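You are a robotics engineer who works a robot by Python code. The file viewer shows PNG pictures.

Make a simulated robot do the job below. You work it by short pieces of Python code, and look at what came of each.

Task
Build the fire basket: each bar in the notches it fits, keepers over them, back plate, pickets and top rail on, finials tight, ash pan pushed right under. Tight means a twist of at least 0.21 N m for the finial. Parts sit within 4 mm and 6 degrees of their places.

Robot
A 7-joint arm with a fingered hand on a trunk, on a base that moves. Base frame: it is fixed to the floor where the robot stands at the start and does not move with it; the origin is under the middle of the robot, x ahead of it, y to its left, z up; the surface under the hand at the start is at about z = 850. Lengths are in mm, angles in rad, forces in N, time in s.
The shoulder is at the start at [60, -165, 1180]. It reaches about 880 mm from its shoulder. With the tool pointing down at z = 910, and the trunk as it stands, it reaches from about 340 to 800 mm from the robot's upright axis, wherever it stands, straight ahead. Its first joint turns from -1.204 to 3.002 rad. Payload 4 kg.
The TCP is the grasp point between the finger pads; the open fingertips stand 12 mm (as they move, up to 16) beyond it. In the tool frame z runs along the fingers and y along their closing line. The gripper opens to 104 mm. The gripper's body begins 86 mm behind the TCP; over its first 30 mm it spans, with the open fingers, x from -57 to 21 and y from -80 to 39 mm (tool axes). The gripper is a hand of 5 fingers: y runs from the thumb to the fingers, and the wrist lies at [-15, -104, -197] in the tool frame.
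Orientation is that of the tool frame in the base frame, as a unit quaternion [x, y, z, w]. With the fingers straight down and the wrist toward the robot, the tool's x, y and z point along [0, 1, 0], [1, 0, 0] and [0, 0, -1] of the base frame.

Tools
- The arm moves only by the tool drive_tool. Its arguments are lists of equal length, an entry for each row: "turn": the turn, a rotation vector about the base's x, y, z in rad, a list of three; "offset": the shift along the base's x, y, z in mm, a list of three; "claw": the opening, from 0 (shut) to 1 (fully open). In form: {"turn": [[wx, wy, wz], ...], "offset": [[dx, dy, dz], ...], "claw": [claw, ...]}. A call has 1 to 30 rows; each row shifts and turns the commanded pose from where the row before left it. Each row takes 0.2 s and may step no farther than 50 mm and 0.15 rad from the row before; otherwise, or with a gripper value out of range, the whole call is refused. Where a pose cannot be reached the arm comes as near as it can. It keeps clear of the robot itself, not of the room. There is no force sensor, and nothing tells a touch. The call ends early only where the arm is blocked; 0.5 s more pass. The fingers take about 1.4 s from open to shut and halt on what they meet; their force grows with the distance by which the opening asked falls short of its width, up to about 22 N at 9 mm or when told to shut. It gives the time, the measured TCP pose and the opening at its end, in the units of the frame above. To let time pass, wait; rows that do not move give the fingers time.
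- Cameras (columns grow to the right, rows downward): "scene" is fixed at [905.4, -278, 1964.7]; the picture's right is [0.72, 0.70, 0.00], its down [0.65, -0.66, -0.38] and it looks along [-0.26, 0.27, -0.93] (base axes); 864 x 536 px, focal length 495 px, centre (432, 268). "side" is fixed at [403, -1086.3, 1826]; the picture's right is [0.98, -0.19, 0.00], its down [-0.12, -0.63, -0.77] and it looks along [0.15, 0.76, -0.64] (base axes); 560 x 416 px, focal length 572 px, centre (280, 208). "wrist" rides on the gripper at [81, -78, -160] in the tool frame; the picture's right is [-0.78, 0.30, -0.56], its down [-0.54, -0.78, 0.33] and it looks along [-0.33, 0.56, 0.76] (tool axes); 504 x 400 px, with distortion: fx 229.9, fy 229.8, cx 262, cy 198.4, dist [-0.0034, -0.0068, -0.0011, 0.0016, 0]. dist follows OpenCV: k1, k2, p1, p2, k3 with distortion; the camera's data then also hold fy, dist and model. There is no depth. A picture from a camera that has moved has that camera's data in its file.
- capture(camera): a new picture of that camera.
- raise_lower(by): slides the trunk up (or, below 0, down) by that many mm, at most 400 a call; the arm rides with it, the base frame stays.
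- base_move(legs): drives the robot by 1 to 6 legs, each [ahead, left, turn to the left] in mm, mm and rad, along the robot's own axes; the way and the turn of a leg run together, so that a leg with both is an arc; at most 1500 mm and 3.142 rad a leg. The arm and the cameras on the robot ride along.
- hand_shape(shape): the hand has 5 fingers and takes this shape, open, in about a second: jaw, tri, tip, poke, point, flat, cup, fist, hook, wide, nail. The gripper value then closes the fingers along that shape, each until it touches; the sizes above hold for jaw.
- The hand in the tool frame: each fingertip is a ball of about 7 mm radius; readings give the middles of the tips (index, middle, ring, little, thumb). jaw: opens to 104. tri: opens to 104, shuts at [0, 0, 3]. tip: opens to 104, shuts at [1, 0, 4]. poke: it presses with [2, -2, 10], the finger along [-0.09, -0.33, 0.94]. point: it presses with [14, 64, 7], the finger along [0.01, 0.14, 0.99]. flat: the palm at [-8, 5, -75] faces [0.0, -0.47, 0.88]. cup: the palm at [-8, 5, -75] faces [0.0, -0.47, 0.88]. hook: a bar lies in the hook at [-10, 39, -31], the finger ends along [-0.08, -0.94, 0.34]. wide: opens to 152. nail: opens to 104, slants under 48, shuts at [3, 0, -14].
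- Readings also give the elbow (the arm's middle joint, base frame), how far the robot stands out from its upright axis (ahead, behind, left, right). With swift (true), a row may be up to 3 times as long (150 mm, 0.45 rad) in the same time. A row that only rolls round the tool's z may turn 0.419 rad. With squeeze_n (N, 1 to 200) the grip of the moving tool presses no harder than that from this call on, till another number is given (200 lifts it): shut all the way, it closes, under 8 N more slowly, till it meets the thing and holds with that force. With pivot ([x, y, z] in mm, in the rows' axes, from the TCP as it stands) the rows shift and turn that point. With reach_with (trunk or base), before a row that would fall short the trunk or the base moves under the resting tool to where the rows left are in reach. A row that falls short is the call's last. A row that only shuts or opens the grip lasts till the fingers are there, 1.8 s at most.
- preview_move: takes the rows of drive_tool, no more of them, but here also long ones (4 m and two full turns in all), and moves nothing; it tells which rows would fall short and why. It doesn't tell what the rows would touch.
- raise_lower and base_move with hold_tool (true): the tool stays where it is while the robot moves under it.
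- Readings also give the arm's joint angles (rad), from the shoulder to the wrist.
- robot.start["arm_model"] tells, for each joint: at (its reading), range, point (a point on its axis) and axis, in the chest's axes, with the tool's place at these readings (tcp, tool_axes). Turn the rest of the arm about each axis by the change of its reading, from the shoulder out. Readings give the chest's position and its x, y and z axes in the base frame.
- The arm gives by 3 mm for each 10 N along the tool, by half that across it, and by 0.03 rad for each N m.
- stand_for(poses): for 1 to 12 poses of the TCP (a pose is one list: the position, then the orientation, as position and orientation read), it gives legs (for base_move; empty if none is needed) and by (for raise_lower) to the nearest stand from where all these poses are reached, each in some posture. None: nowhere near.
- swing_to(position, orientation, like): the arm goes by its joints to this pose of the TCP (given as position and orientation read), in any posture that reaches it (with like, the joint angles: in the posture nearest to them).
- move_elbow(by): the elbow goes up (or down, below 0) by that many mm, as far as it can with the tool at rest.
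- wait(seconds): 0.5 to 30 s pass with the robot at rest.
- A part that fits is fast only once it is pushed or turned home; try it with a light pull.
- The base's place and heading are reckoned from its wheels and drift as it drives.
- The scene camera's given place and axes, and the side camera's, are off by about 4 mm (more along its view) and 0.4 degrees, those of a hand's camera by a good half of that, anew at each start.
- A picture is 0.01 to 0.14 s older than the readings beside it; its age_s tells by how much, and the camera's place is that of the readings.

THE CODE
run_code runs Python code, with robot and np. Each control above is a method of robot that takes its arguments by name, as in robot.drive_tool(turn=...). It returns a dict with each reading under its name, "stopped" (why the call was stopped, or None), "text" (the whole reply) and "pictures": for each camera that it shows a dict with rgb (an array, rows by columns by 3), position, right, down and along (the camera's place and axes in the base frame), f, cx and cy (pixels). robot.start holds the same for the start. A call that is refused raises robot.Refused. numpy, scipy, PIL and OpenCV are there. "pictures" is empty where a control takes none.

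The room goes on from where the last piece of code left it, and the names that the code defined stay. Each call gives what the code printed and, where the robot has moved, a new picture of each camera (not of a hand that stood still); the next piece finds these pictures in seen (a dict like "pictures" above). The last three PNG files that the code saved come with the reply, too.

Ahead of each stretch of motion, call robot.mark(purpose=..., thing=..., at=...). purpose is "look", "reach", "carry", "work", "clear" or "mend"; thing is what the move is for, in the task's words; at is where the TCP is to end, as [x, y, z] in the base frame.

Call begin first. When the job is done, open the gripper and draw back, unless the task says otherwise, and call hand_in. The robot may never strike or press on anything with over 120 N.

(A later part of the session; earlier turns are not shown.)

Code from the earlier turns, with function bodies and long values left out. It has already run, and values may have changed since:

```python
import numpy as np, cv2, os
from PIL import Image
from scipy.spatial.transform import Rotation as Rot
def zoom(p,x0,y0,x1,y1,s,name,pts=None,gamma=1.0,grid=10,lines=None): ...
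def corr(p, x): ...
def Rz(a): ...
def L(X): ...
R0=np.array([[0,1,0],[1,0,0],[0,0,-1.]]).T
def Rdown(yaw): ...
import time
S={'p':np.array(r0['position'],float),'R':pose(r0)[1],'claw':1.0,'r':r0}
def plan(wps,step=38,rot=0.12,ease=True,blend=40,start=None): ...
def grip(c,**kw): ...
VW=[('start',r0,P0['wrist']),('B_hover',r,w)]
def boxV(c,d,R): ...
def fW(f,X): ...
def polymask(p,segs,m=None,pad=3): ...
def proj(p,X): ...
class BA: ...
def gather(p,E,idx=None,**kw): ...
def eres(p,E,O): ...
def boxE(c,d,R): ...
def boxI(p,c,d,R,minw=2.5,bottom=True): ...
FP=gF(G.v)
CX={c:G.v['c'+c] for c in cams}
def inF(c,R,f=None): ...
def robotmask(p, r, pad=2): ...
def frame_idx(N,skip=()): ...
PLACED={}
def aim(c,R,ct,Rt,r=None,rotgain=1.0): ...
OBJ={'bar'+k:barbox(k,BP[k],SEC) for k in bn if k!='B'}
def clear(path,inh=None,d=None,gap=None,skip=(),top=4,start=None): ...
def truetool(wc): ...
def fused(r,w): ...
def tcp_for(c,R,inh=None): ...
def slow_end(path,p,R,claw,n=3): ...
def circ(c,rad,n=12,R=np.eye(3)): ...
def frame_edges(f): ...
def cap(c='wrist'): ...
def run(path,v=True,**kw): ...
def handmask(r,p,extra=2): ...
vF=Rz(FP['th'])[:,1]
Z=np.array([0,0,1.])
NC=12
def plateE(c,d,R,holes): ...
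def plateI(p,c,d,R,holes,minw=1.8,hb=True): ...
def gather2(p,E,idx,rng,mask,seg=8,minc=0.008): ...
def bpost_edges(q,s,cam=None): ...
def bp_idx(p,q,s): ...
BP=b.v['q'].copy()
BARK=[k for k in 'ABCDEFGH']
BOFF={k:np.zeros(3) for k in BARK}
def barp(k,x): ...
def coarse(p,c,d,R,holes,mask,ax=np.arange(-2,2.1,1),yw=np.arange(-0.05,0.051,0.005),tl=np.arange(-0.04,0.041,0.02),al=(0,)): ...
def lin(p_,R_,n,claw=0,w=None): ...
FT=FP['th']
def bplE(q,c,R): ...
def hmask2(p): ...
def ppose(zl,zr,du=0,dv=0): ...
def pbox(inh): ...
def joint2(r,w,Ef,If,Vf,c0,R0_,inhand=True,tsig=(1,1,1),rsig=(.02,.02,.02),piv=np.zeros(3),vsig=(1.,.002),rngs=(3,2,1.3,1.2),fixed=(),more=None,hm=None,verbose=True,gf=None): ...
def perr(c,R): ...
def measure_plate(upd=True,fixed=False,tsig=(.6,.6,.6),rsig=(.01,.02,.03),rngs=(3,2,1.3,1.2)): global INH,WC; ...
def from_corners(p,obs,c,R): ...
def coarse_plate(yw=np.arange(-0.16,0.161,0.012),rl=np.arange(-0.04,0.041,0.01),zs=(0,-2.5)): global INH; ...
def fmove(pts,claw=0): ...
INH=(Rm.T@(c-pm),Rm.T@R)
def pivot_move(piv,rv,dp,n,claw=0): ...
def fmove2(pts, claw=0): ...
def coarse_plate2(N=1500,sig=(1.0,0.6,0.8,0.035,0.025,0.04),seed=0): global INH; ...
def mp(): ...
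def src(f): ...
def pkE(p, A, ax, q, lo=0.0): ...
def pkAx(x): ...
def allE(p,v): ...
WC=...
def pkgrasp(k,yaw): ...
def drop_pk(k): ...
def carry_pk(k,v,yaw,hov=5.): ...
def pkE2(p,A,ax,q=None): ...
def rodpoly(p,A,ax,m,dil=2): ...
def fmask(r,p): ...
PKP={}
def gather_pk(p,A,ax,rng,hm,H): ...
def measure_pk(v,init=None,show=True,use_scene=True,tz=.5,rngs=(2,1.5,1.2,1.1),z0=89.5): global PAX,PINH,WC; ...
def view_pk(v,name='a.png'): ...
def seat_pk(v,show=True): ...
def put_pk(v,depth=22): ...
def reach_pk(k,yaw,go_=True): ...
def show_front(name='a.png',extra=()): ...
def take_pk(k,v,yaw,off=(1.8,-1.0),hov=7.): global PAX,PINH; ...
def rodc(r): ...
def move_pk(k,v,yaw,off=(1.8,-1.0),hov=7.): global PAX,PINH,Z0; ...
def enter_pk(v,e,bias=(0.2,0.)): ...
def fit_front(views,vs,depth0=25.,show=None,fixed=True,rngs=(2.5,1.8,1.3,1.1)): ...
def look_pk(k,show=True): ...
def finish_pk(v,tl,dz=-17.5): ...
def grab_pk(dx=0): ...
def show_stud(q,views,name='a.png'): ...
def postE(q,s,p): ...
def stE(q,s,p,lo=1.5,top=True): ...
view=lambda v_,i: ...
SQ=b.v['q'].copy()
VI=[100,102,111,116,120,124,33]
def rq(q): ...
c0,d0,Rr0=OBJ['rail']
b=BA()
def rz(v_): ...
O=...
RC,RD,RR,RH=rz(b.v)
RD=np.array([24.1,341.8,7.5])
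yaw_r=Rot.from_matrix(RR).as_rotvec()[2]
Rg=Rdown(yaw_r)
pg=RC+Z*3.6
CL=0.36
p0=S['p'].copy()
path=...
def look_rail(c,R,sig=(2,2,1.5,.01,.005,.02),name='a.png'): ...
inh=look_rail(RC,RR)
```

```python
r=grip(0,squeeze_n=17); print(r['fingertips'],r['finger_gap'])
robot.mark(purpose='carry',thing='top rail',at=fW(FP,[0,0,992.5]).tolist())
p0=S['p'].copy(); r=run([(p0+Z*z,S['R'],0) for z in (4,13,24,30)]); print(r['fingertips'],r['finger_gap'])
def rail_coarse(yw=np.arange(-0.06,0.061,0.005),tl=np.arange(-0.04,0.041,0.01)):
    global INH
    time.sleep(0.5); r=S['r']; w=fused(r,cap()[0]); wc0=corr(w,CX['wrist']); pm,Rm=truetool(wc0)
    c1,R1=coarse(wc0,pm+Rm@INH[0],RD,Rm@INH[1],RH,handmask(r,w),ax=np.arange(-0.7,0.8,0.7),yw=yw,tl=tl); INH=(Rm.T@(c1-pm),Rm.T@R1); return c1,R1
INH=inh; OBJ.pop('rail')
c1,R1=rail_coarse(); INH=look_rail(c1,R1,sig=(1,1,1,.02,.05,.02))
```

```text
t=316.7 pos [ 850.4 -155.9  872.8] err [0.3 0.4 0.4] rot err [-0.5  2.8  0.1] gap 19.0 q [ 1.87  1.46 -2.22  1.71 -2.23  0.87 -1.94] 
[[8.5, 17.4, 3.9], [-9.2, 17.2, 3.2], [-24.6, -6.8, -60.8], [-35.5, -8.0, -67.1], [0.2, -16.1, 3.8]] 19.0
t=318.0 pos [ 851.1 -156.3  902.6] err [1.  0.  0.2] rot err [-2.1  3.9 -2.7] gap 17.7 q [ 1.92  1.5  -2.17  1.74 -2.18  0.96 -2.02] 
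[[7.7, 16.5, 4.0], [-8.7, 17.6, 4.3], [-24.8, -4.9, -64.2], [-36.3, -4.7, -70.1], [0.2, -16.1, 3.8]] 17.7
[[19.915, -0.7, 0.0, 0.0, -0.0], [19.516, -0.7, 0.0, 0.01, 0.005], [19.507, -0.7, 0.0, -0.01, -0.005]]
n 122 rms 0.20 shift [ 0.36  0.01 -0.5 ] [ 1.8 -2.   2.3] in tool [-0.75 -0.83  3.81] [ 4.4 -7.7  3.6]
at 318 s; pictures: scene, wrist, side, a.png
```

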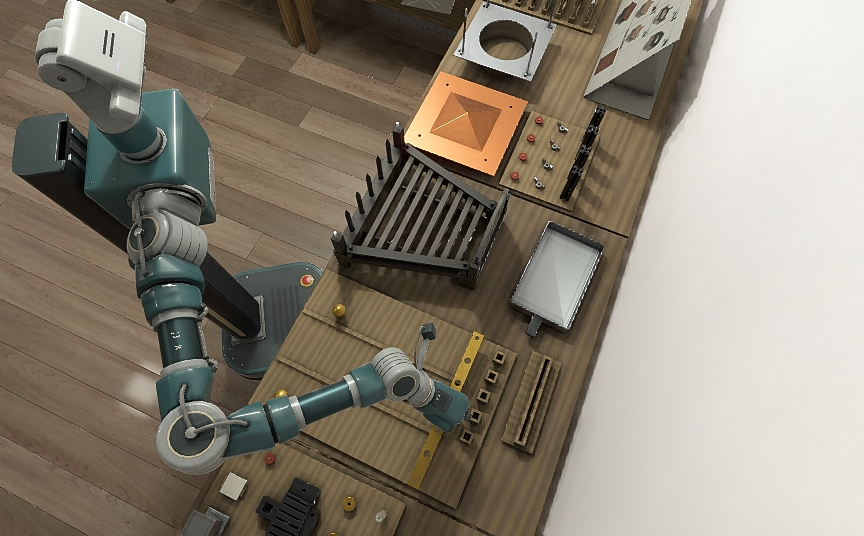

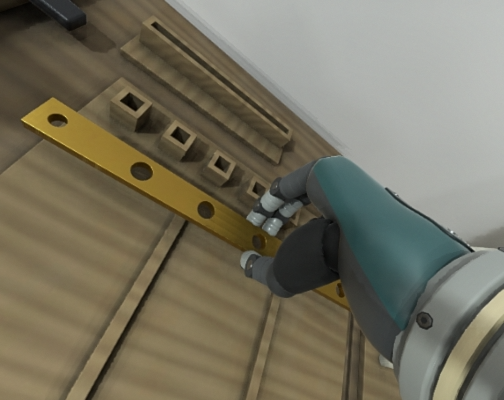

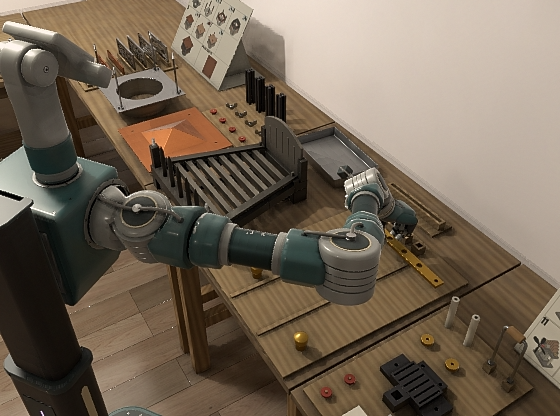

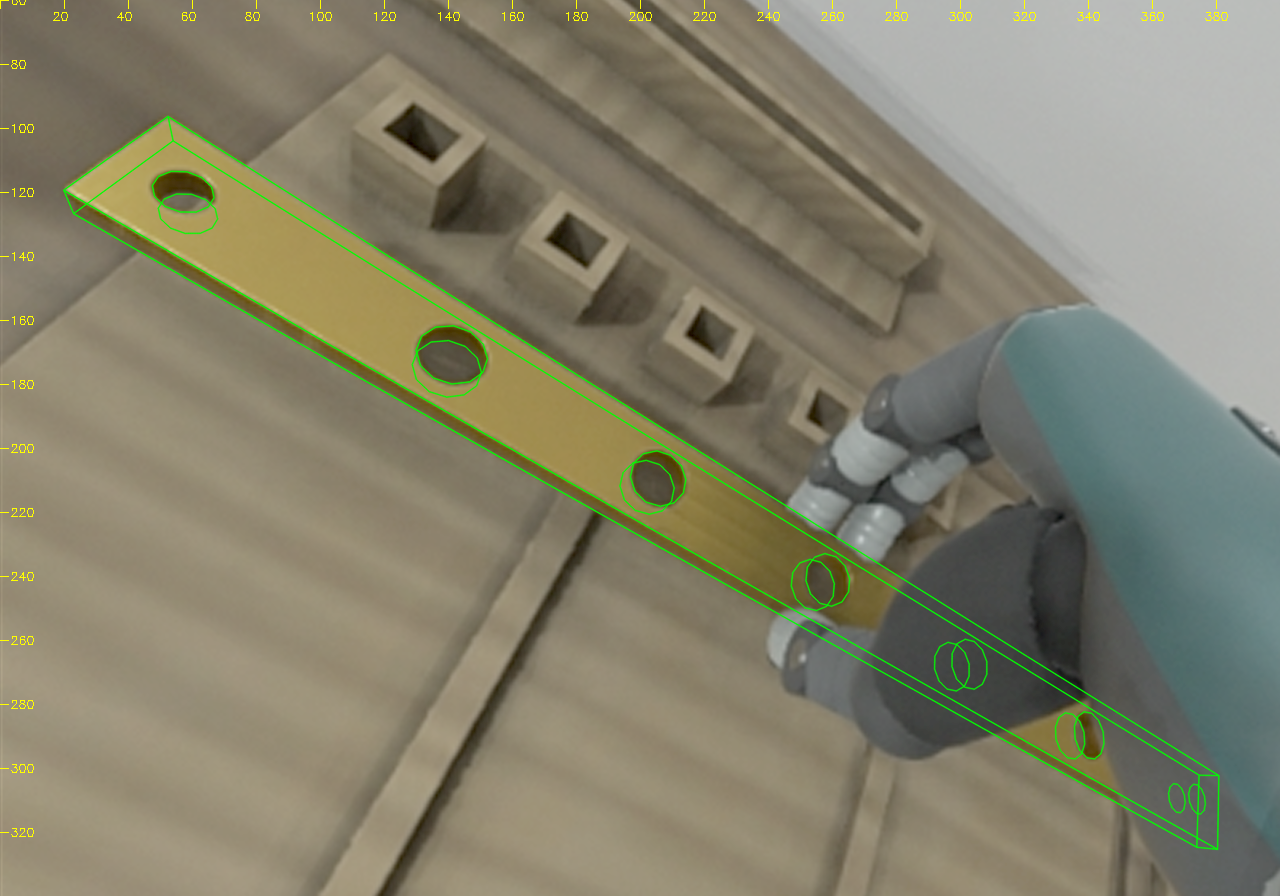

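```python
SV=159.1; SZ=1005.8; PT=984.9
def rpose(zl,zr,du=0,dv=0,dyaw=0.):
    R=Rz(FT+dyaw)@Rot.from_rotvec([np.arcsin((zl-zr)/(2*SV)),0,0]).as_matrix()
    return fW(FP,[du,dv,(zl+zr)/2])+R[:,2]*RD[2]/2,R
def rerr(c,R): return np.array([inF(c+R@[0,s*SV,-RD[2]/2],np.eye(3))[0]-[0,s*SV,SZ] for s in (1,-1)])
ct,Rt=rpose(1022.5,1028.5); ph,Rh=tcp_for(ct,Rt); p0=S['p'].copy()
path=plan([(np.r_[(p0*0.85+ph*0.15)[:2]+(-vF*25)[:2],1020.],S['R'],0),(np.r_[(p0*0.6+ph*0.4)[:2]+(-vF*20)[:2],1060.],Rh,0),(np.r_[ph[:2],1060.],Rh,0),(ph,Rh,0)],step=30,blend=45)
m=clear(path,inh=INH,d=RD,gap=18,top=8); print(np.round([L(x[0]) for x in path]))
```

```text
clear: held-ppkt@104 4.8@22, held-ppkt@52 6.8@22, held-ppkt@0 7.7@22, held-ppkt@-52 8.7@22, held-ppkt@-104 9.6@22, hand-ppkt@0 10.5@22, held-studL 17.5@22, held-studR 23.5@22 of 23
[[ 740. -431.  916.]
 [ 729. -424.  942.]
 [ 717. -418.  967.]
 [ 705. -410.  992.]
 [ 689. -398. 1013.]
 [ 672. -381. 1028.]
 [ 653. -361. 1037.]
 [ 634. -341. 1045.]
 [ 615. -321. 1053.]
 [ 596. -300. 1057.]
 [ 577. -279. 1060.]
 [ 558. -257. 1060.]
 [ 538. -236. 1060.]
 [ 519. -215. 1060.]
 [ 500. -193. 1060.]
 [ 481. -172. 1060.]
 [ 461. -150. 1060.]
 [ 442. -129. 1060.]
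 [ 423. -108. 1060.]
 [ 404.  -86. 1060.]
 [ 384.  -65. 1060.]
 [ 378.  -58. 1043.]
 [ 378.  -58. 1033.]]
at 318 s; pictures: none, as the robot has not moved
```

```python
r=run(slow_end(path[:-1],ph,Rh,0,n=2)); print(r['fingertips'],r['finger_gap'])
def measure_rail(fixed=True,sig=(.8,.8,.6,.02,.04,.02),rngs=(2.5,1.6,1.2,1.1),co=True,studtop=True):
    global INH,WC
    if co: rail_coarse(yw=np.arange(-0.04,0.041,0.004),tl=np.arange(-0.03,0.031,0.01))
    r=S['r']; w=fused(r,cap()[0]); VW.append(('railh',r,w)); hm=handmask(r,w)
    b=BA(); b.add('n',np.zeros(6),[1.]*3+[.002]*3); b.add('t',np.zeros(3),sig[:3]); b.add('r',np.zeros(3),sig[3:]); b.add('bars',np.concatenate([BOFF[k] for k in BARK]),[0.7,0.7,0.5]*8)
    view=lambda v:corr(w,CX['wrist']+v['n'])
    def pz(v):
        pm,Rm=truetool(view(v)); c,R=pm+Rm@INH[0],Rm@INH[1]; return c+R@v['t'],RD,R@Rot.from_rotvec(v['r']).as_matrix(),RH
    def barsE(v): return np.concatenate([boxE(*barp(k,v['bars'][3*i:3*i+3])) for i,k in enumerate(BARK)])
    fx=[]
    for cn in (('scene','side') if fixed else ()):
        q=corr(cap(cn)[0],CX[cn]); fx.append((q,robotmask(q,r))); b.add(cn,[0,0],[.3,.3])
    def fv(v,j): q=dict(fx[j][0]); s=v[('scene','side')[j]]; q['cx']=q['cx']+s[0]; q['cy']=q['cy']+s[1]; return q
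    E0,N=frame_edges(FP); E1=E0[[j for j in frame_idx(N,()) if N[j][0] not in('near','far','end','hole')]]
    for it,rng in enumerate(rngs):
        p=view(b.v); m0=polymask(p,boxV(*pz(b.v)[:3]),hm,2); mk=m0
        for A_,a_ in PKP.values(): mk=rodpoly(p,A_,a_,mk,2)
        m1=mk
        for k in ('KL','KR','plate'): mk=polymask(p,boxV(*PLACED[k]),mk,2)
        mk=polymask(p,boxV(fW(FP,[0,159.2,964]),[21,21,88],Rz(FT)),mk,2); mb=mk
        for k in BARK: mb=polymask(p,boxV(*PLACED[k]),mb,1)
        E2=np.r_[E1,np.concatenate([bpost_edges(BP,s)[bp_idx(p,BP,s)] for s in(1,-1)])]
        O1=gather(p,E2,rng=rng,seg=9,mask=mb,trim=0.6)
        Ep,ix=postE(SQ,1,p); E3=np.r_[Ep[ix],stE(SQ,1,p,top=False)]; ms=polymask(p,np.r_[circ(fW(FP,[0,159.2,985]),4)[:,0],circ(fW(FP,[0,159.2,1006]),4)[:,0]],m1,1)
        O2=np.r_[gather(p,E3,range(len(ix)),rng=min(rng,2),seg=8,mask=ms,trim=2,minc=0.008),gather(p,E3,[len(ix),len(ix)+1],rng=min(rng,2),seg=4,mask=m1,trim=0.3,minc=0.01)]
        O3=gather(p,barsE(b.v),[12*i+j for i,k in enumerate(BARK) for j in boxI(p,*PLACED[k],bottom=False)],rng=rng,seg=25,mask=mk)
        O4=gather2(p,plateE(*pz(b.v)),plateI(p,*pz(b.v),hb=False),rng,hm)
        Of=[(gather2(fv(b.v,j),plateE(*pz(b.v)),plateI(q,*pz(b.v)),1.2,m,minc=0.03),gather(fv(b.v,j),E1,rng=1.0,seg=9,mask=polymask(q,boxV(*pz(b.v)[:3]),m,2))) for j,(q,m) in enumerate(fx)] if it else []
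        def fun(v):
            p=view(v); Ek=plateE(*pz(v))
            return [eres(p,E2,O1)/0.4,eres(p,E3,O2)/np.where(O2[:,0]>=len(ix),0.35,0.6),eres(p,barsE(v),O3)/0.4,eres(p,Ek,O4)/0.3]+[x for j,o in enumerate(Of) for x in (eres(fv(v,j),Ek,o[0])/0.5,eres(fv(v,j),E1,o[1])/0.5)]
        b.solve(fun,nfev=6)
    rs=fun(b.v); c,_,R,_=pz(b.v); WC=p=view(b.v); pm,Rm=truetool(p); INH=(Rm.T@(c-pm),Rm.T@R); e=rerr(c,R)
    print('n',[len(x) for x in rs],'rms',[round(float(np.sqrt(np.mean(x**2))),1) for x in rs if len(x)],'view',b.v['n'][:3].round(2),(b.v['n'][3:]*1000).round(1))
    print('hole-stud (u,v,z): left',e[0].round(2),'right',e[1].round(2),'rot',(inF(c,R)[1]*1000).round(1),'inh',INH[0].round(2),(Rot.from_matrix(R0@INH[1]).as_rotvec()*1000).round(1))
    LN=list(E2)+list(E3)+list(plateE(c,RD,R,RH)[:12+NC*7]); LN=[x for x in LN if (x[0]-p['position'])@p['along']>30]
    zoom(p,0,70,330,300,4,'a.png',gamma=0.6,grid=20,lines=LN,pts=[A_+a_*118.8 for A_,a_ in PKP.values()])
    u,v=proj(p,fW(FP,[0,SV,SZ]))[0]; row=[]
    for ln in (LN+list(circ(fW(FP,[0,SV,SZ]),4,12))+list(plateE(c,RD,R,RH)[12+NC*7:12+NC*8]),None): zoom(p,u-30,v-30,u+30,v+30,9.5,'b.png',gamma=0.6,lines=ln); row.append(np.array(Image.open('b.png'))[:568,:568])
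    row2=[]
    for cn in ('scene','side'):
        q=corr(cap(cn)[0],CX[cn]); u,v=proj(q,fW(FP,[0,-SV,SZ]))[0]; zoom(q,u-20,v-24,u+20,v+16,14.3,'b.png',gamma=0.6,lines=list(plateE(c,RD,R,RH)[:12+NC*7])); row2.append(np.array(Image.open('b.png'))[:568,:568])
    Image.fromarray(np.vstack([np.hstack(row),np.hstack(row2)])).save('b.png')
    return c,R,e
c,R,e=measure_rail()
```

```text
t=323.1 pos [ 374.8   74.7 1033.4] err [-0.3  1.   0.4] rot err [ 1.7 -0.2 -1. ] gap 18.0 q [ 2.04  0.26 -1.83  2.1  -1.67  1.72 -0.78] 
[[7.7, 16.5, 4.0], [-8.7, 17.6, 4.3], [-24.8, -4.9, -64.2], [-36.9, -4.1, -70.3], [0.2, -16.1, 3.8]] 18.0
[[19.656, 0.0, 0.0, 0.02, 0.004], [19.543, 0.0, 0.0, 0.01, -0.0], [19.249, 0.0, 0.0, 0.01, 0.004]]
n [37, 16, 29, 111, 2, 23, 2, 17] rms [0.8, 0.7, 0.6, 0.8, 0.2, 0.6, 0.3, 0.7] view [ 0.23  0.09 -0.66] [-0.9  1.5  1.5]
hole-stud (u,v,z): left [ 0.43  1.59 19.67] right [ 0.21  1.59 19.64] rot [ 0.1 16.7 -0.7] inh [-0.52 -0.76  4.66] [22.4 10.   6. ]
at 323 s; pictures: scene, wrist, side, a.png, b.png
```

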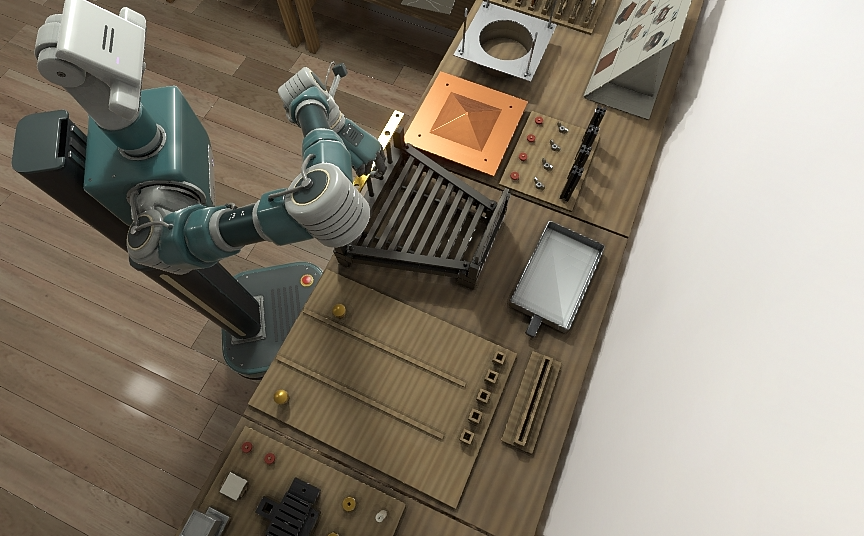

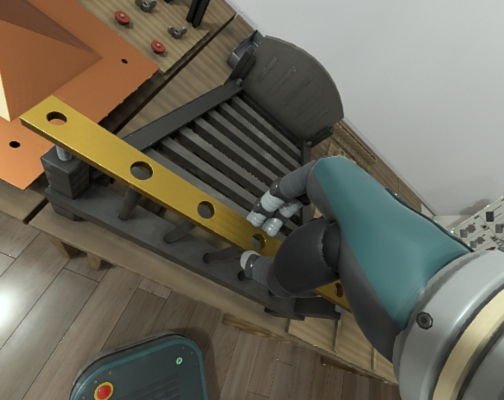

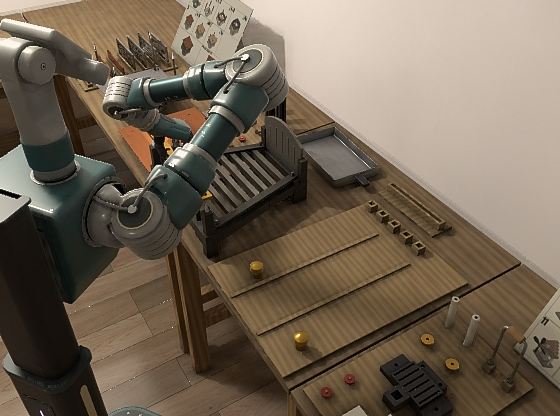

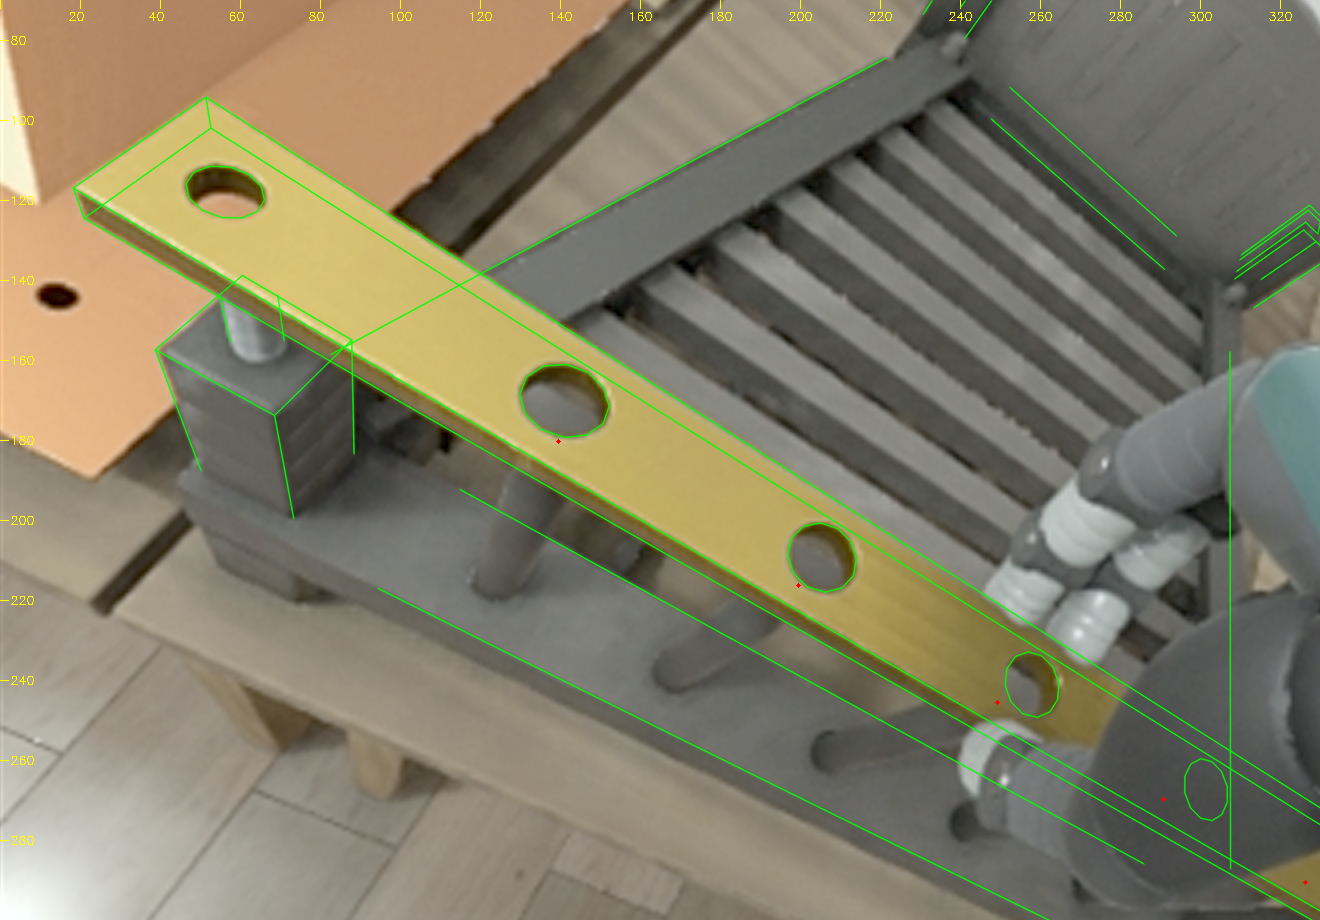

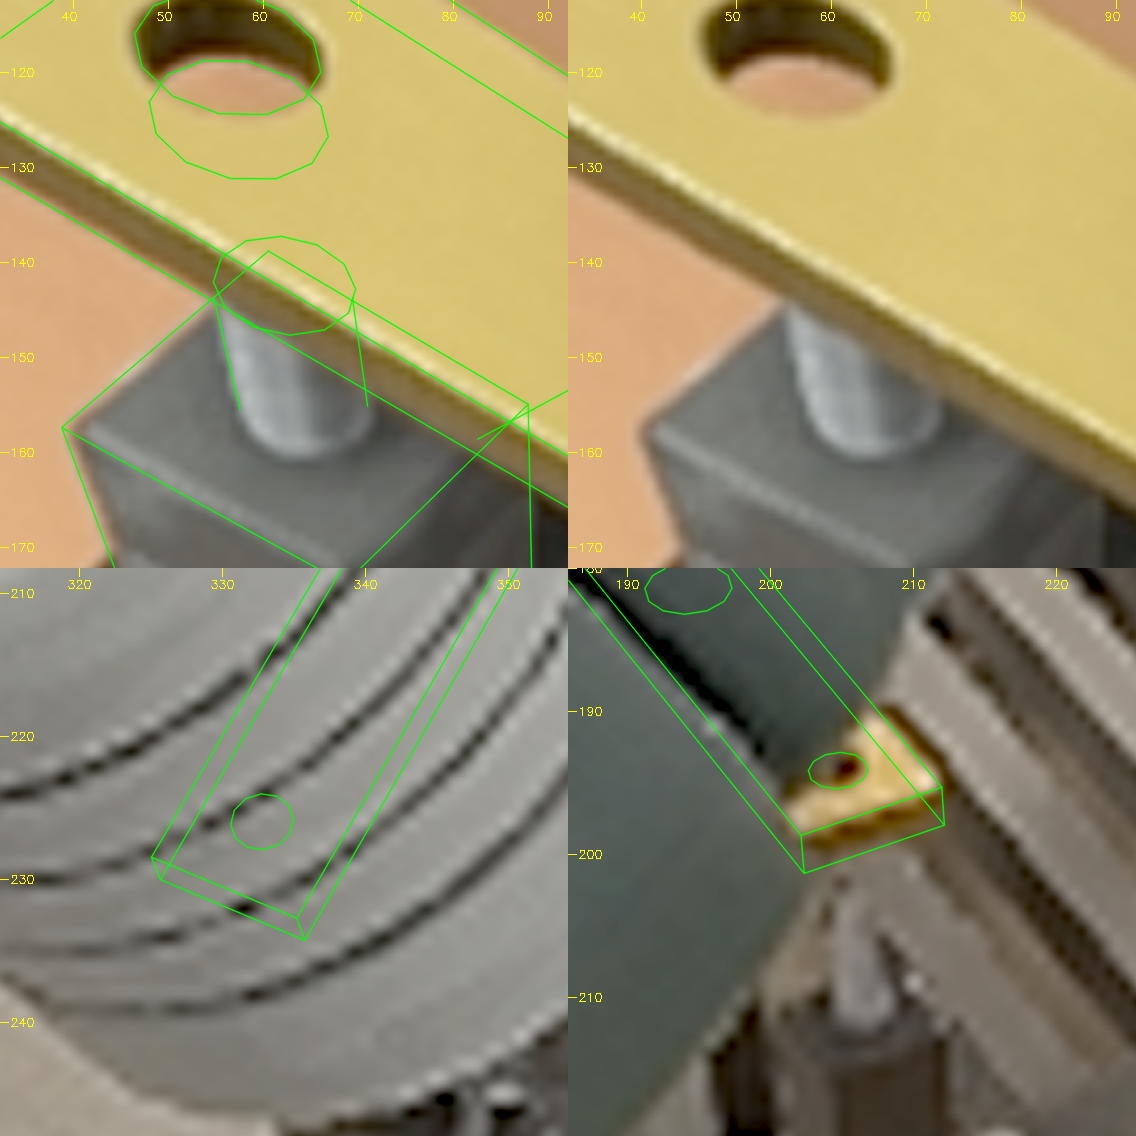

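```python
ct,Rt=rpose(SZ+2.5,SZ+8.0); p1,R1=aim(c,R,ct,Rt@Rot.from_rotvec([0,0.0167,0]).as_matrix())
r=run(lin(p1,R1,6)); print(r['fingertips'],r['finger_gap'])
c,R,e=measure_rail()
```

```text
t=324.5 pos [ 376.2   74.6 1020.3] err [1.  2.4 1.7] rot err [ 3.9 -3.8  0.1] gap 18.0 q [ 2.02  0.25 -1.85  2.1  -1.69  1.72 -0.76] 
[[7.7, 16.5, 4.0], [-8.7, 17.6, 4.3], [-24.8, -4.9, -64.2], [-36.9, -4.1, -70.3], [0.2, -16.1, 3.8]] 18.0
[[19.404, 0.0, 0.0, -0.01, -0.004], [19.191, 0.0, 0.0, -0.01, -0.0], [19.104, 0.0, 0.0, 0.0, -0.0]]
n [38, 12, 35, 111, 2, 23, 2, 17] rms [0.8, 0.8, 0.5, 0.7, 0.3, 0.6, 0.4, 0.8] view [ 0.22  0.95 -0.07] [-2.1  1.   1.8]
hole-stud (u,v,z): left [ 0.5  -0.25  1.63] right [-0.38 -0.15  9.56] rot [-24.9  13.5  -2.9] inh [-0.51 -0.86  4.5 ] [14.1  9.7  3.8]
at 325 s; pictures: scene, wrist, side, a.png, b.png
```

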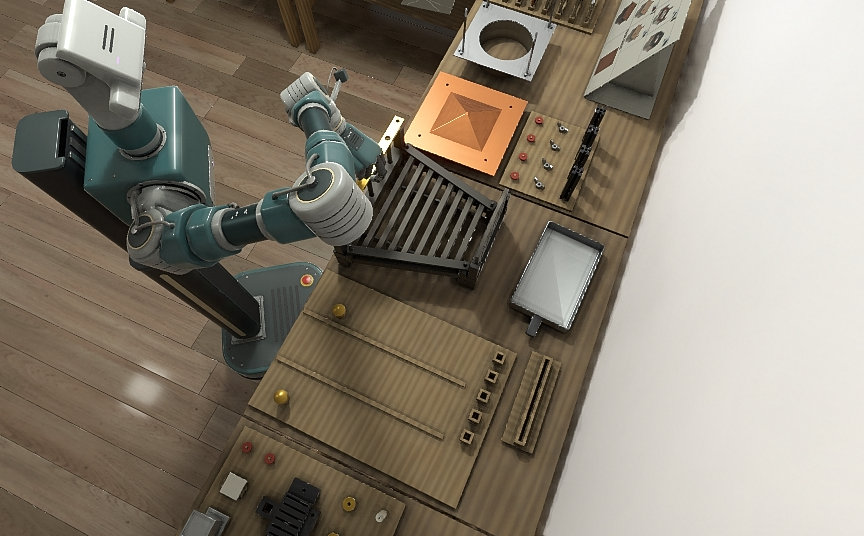

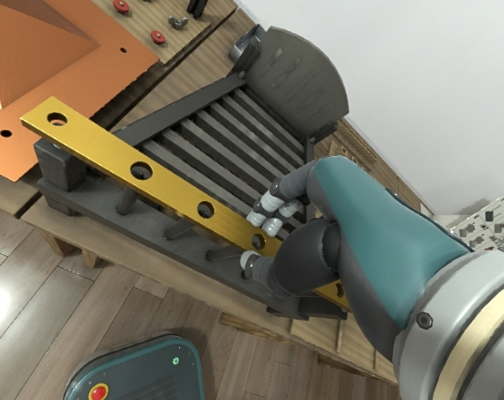

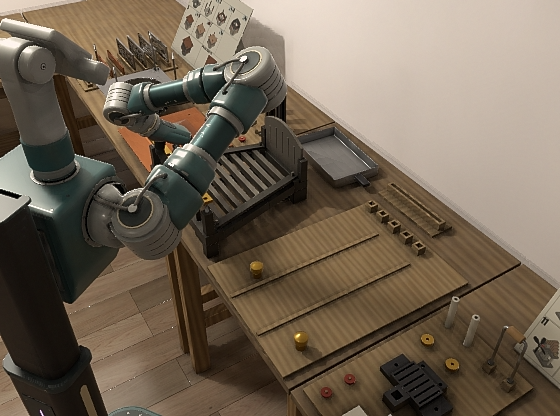

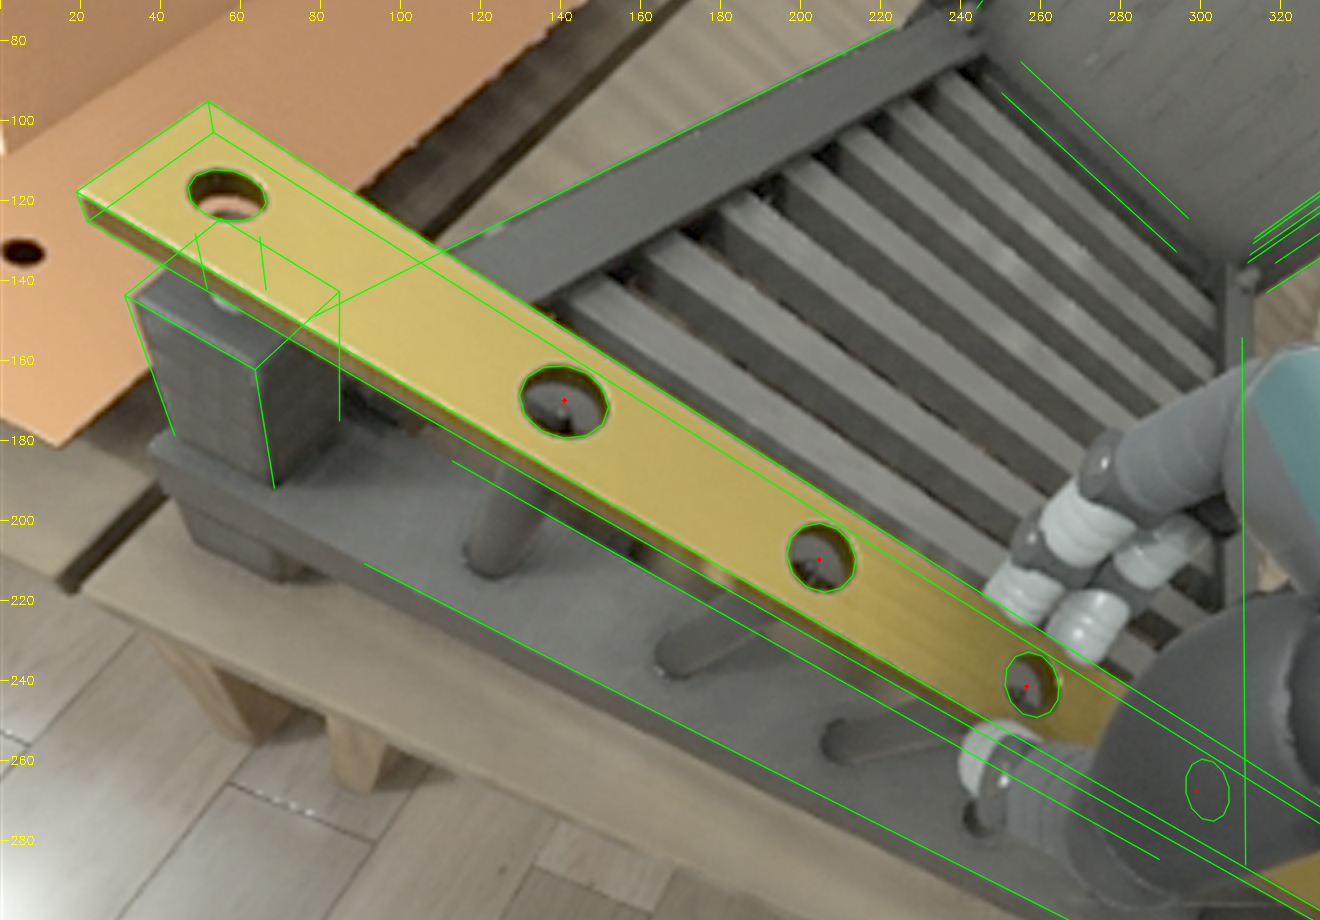

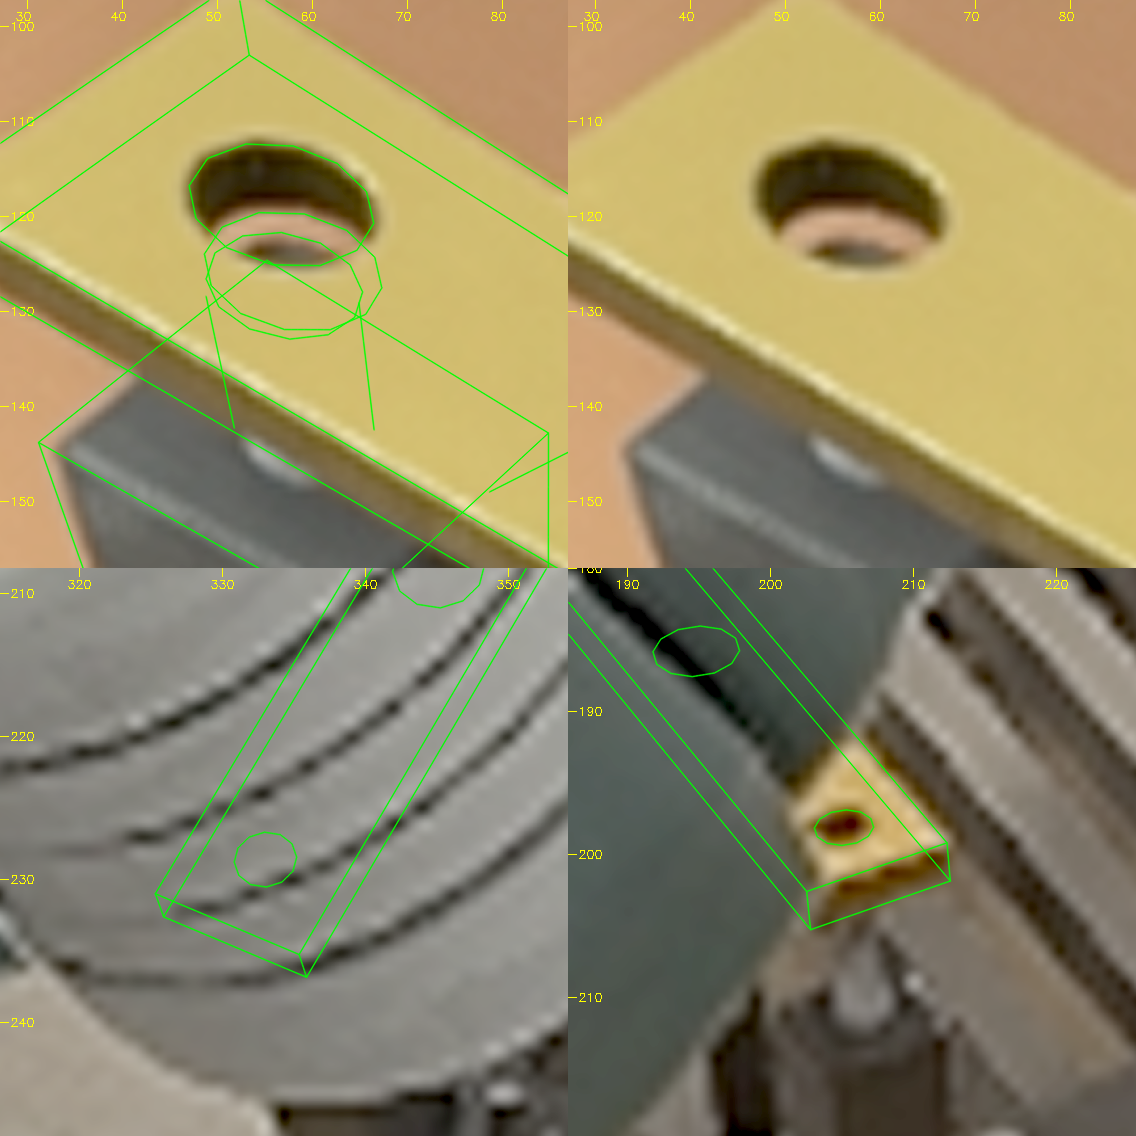

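```python
r=fmove([(-0.1,0.2,-1.2,0.002),(-0.15,0.2,-3.2,0.003),(-0.15,0.2,-5.5,0.003)]); print(r['fingertips'],r['finger_gap'])
c,R,e=measure_rail()
```

```text
t=325.5 pos [ 374.3   73.5 1013.4] err [-0.7  1.2  0.3] rot err [ 1.1 -4.3 -2.9] gap 18.0 q [ 2.    0.24 -1.86  2.1  -1.7   1.71 -0.75] 
[[7.7, 16.5, 4.0], [-8.7, 17.6, 4.3], [-24.8, -4.9, -64.2], [-36.9, -4.1, -70.3], [0.2, -16.1, 3.8]] 18.0
[[19.862, 0.0, 0.0, 0.01, -0.0], [19.652, 0.0, 0.0, 0.01, 0.004], [19.155, 0.0, 0.0, 0.0, -0.004]]
n [39, 10, 36, 109, 2, 23, 2, 16] rms [0.7, 0.8, 0.5, 0.7, 0.4, 0.5, 0.2, 1.0] view [0.27 0.21 0.44] [-1.3  0.4  2. ]
hole-stud (u,v,z): left [-0.21 -0.23 -3.8 ] right [-0.68 -0.19  1.48] rot [-16.6  14.2  -1.6] inh [-0.56 -0.89  4.46] [23.  10.8  5. ]
at 326 s; pictures: scene, wrist, side, a.png, b.png
```

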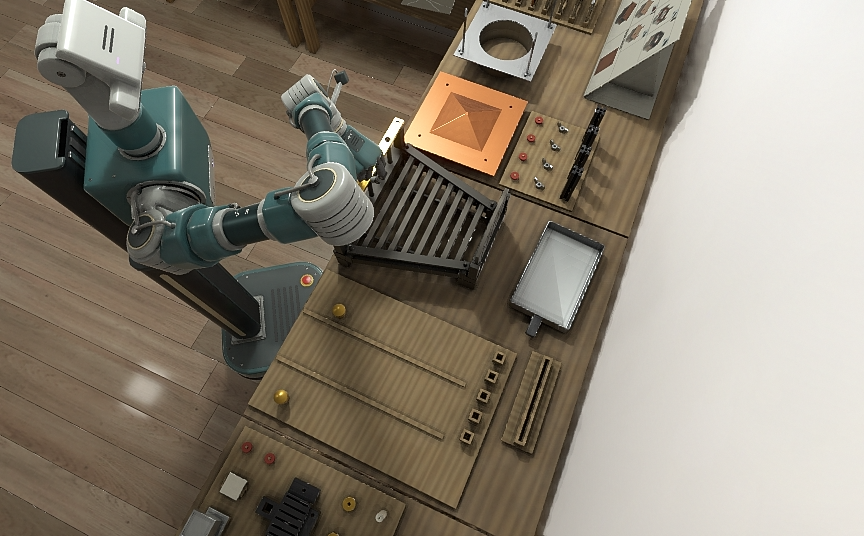

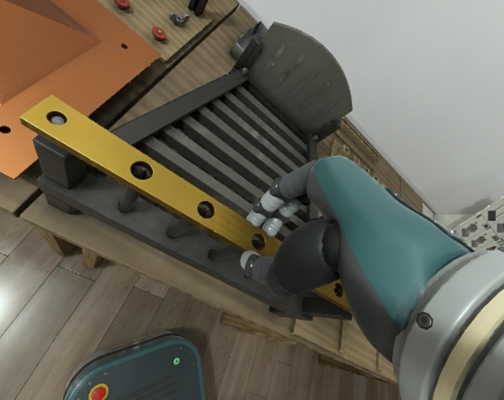

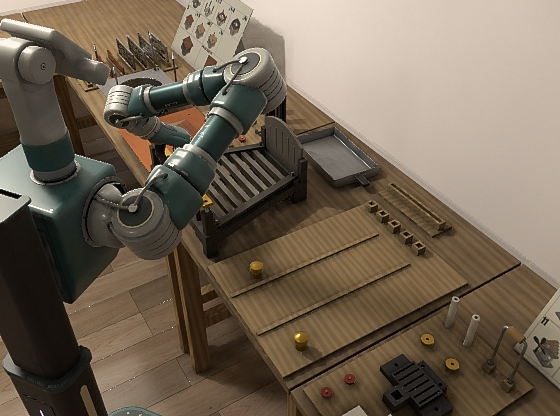

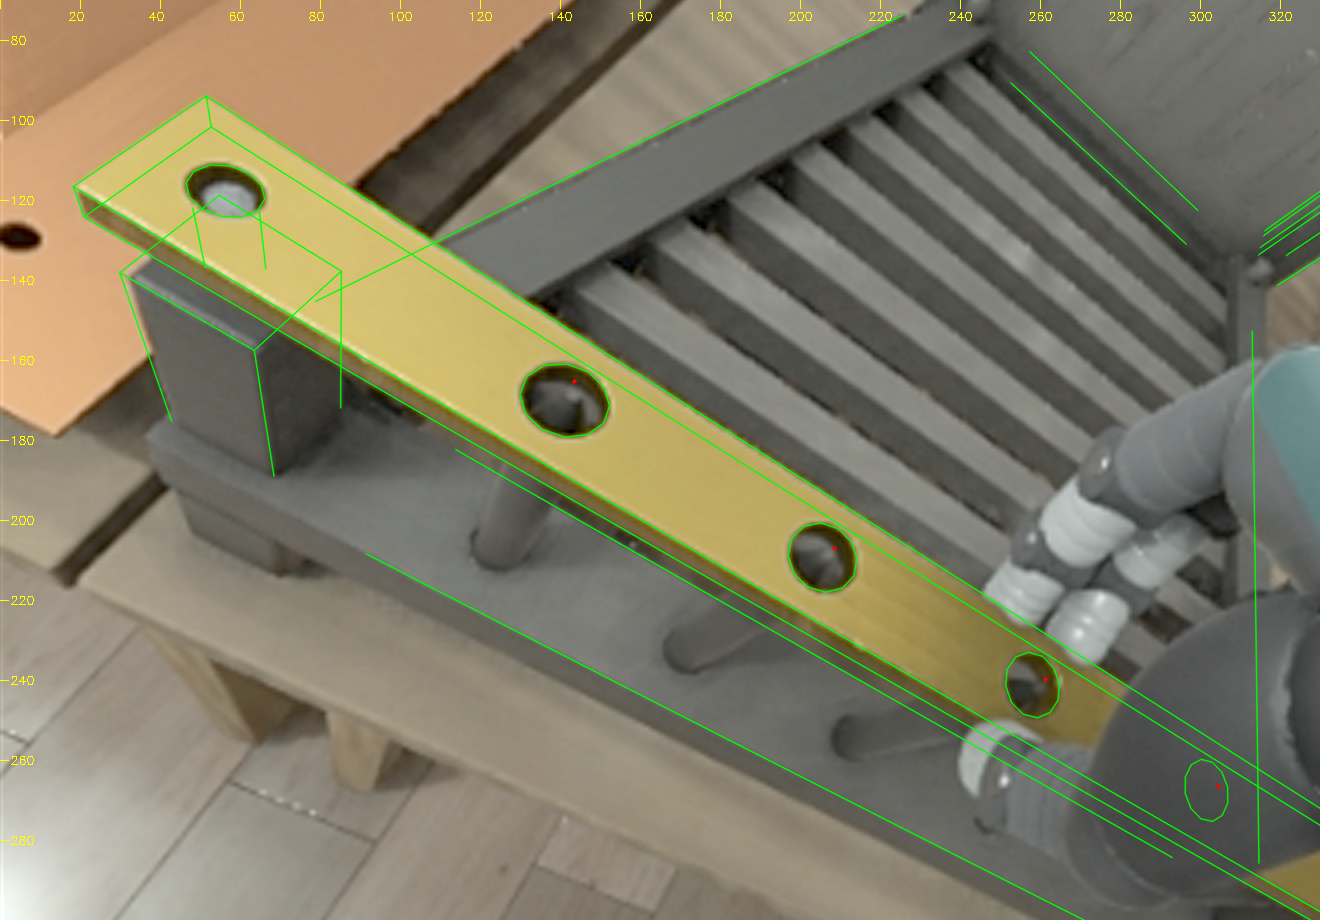

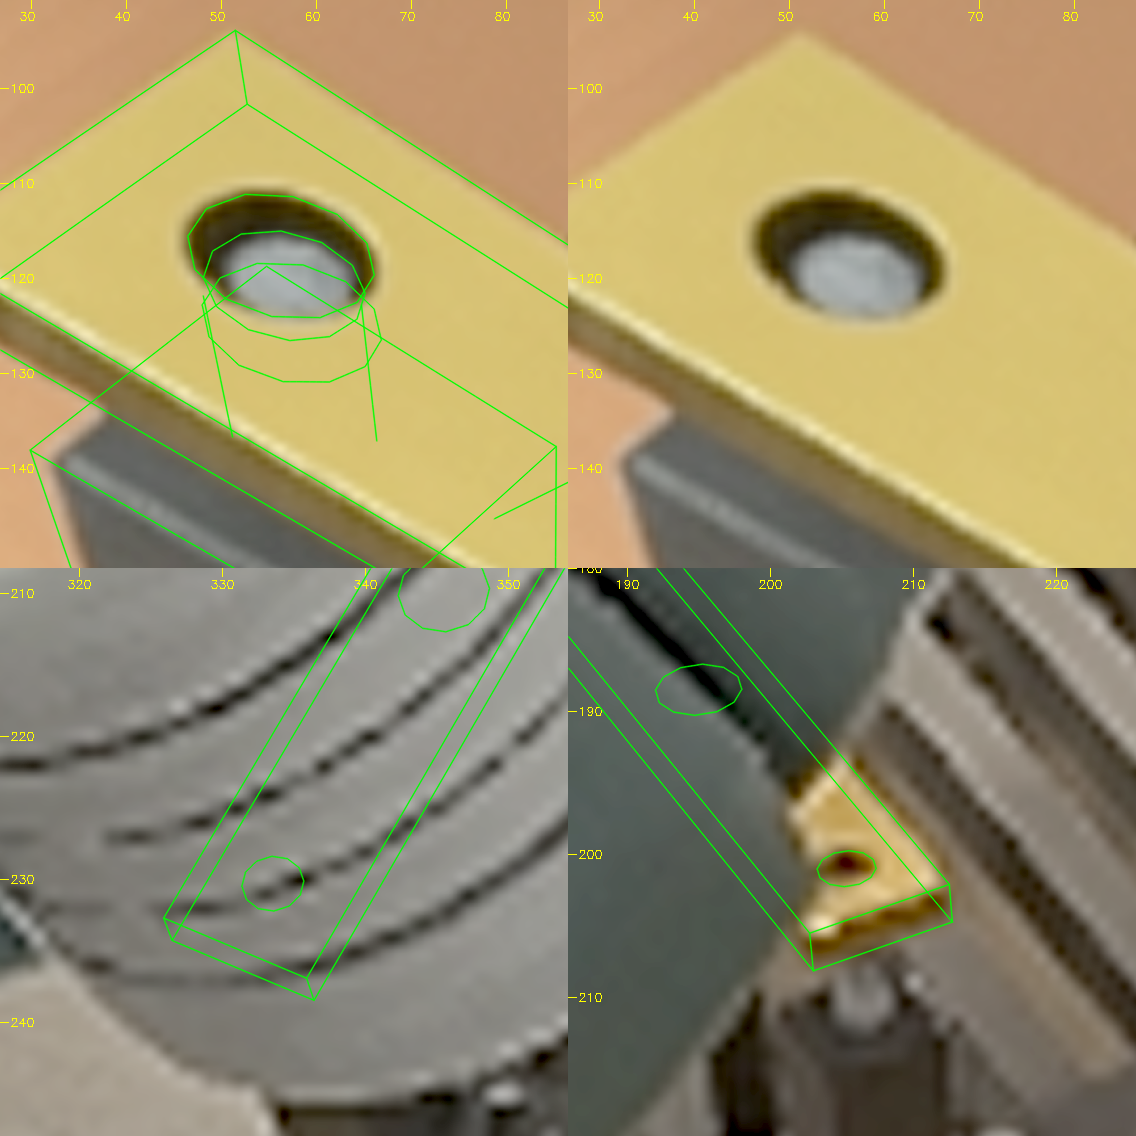

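```python
r=fmove([(0.35,0.1,-0.6,0.002),(0.45,0.1,-2.0,0.0025),(0.45,0.1,-3.6,0.0025),(0.45,0.1,-5.5,0.0025)]); print(r['fingertips'],r['finger_gap'])
c,R,e=measure_rail()
```

```text
t=326.6 pos [ 374.9   72.5 1006.8] err [-0.5 -0.  -0.8] rot err [ 1.1 -4.1  1.8] gap 18.0 q [ 2.    0.24 -1.87  2.1  -1.71  1.7  -0.75] 
[[7.7, 16.5, 4.0], [-8.7, 17.6, 4.3], [-24.8, -4.9, -64.2], [-36.9, -4.1, -70.3], [0.2, -16.1, 3.8]] 18.0
[[20.111, 0.0, 0.0, 0.0, -0.004], [19.718, 0.0, 0.0, 0.01, -0.0], [19.563, 0.0, 0.0, 0.0, -0.0]]
n [35, 8, 37, 112, 2, 23, 3, 16] rms [0.8, 0.9, 0.6, 0.9, 0.5, 0.6, 0.1, 0.8] view [ 0.08  0.06 -0.43] [0.2 0.2 1. ]
hole-stud (u,v,z): left [-1.03 -0.77 -9.23] right [ 0.23 -0.73 -4.15] rot [-16.   12.7   3.8] inh [-0.52 -0.89  4.43] [24.5  9.   1.8]
at 327 s; pictures: scene, wrist, side, a.png, b.png
```

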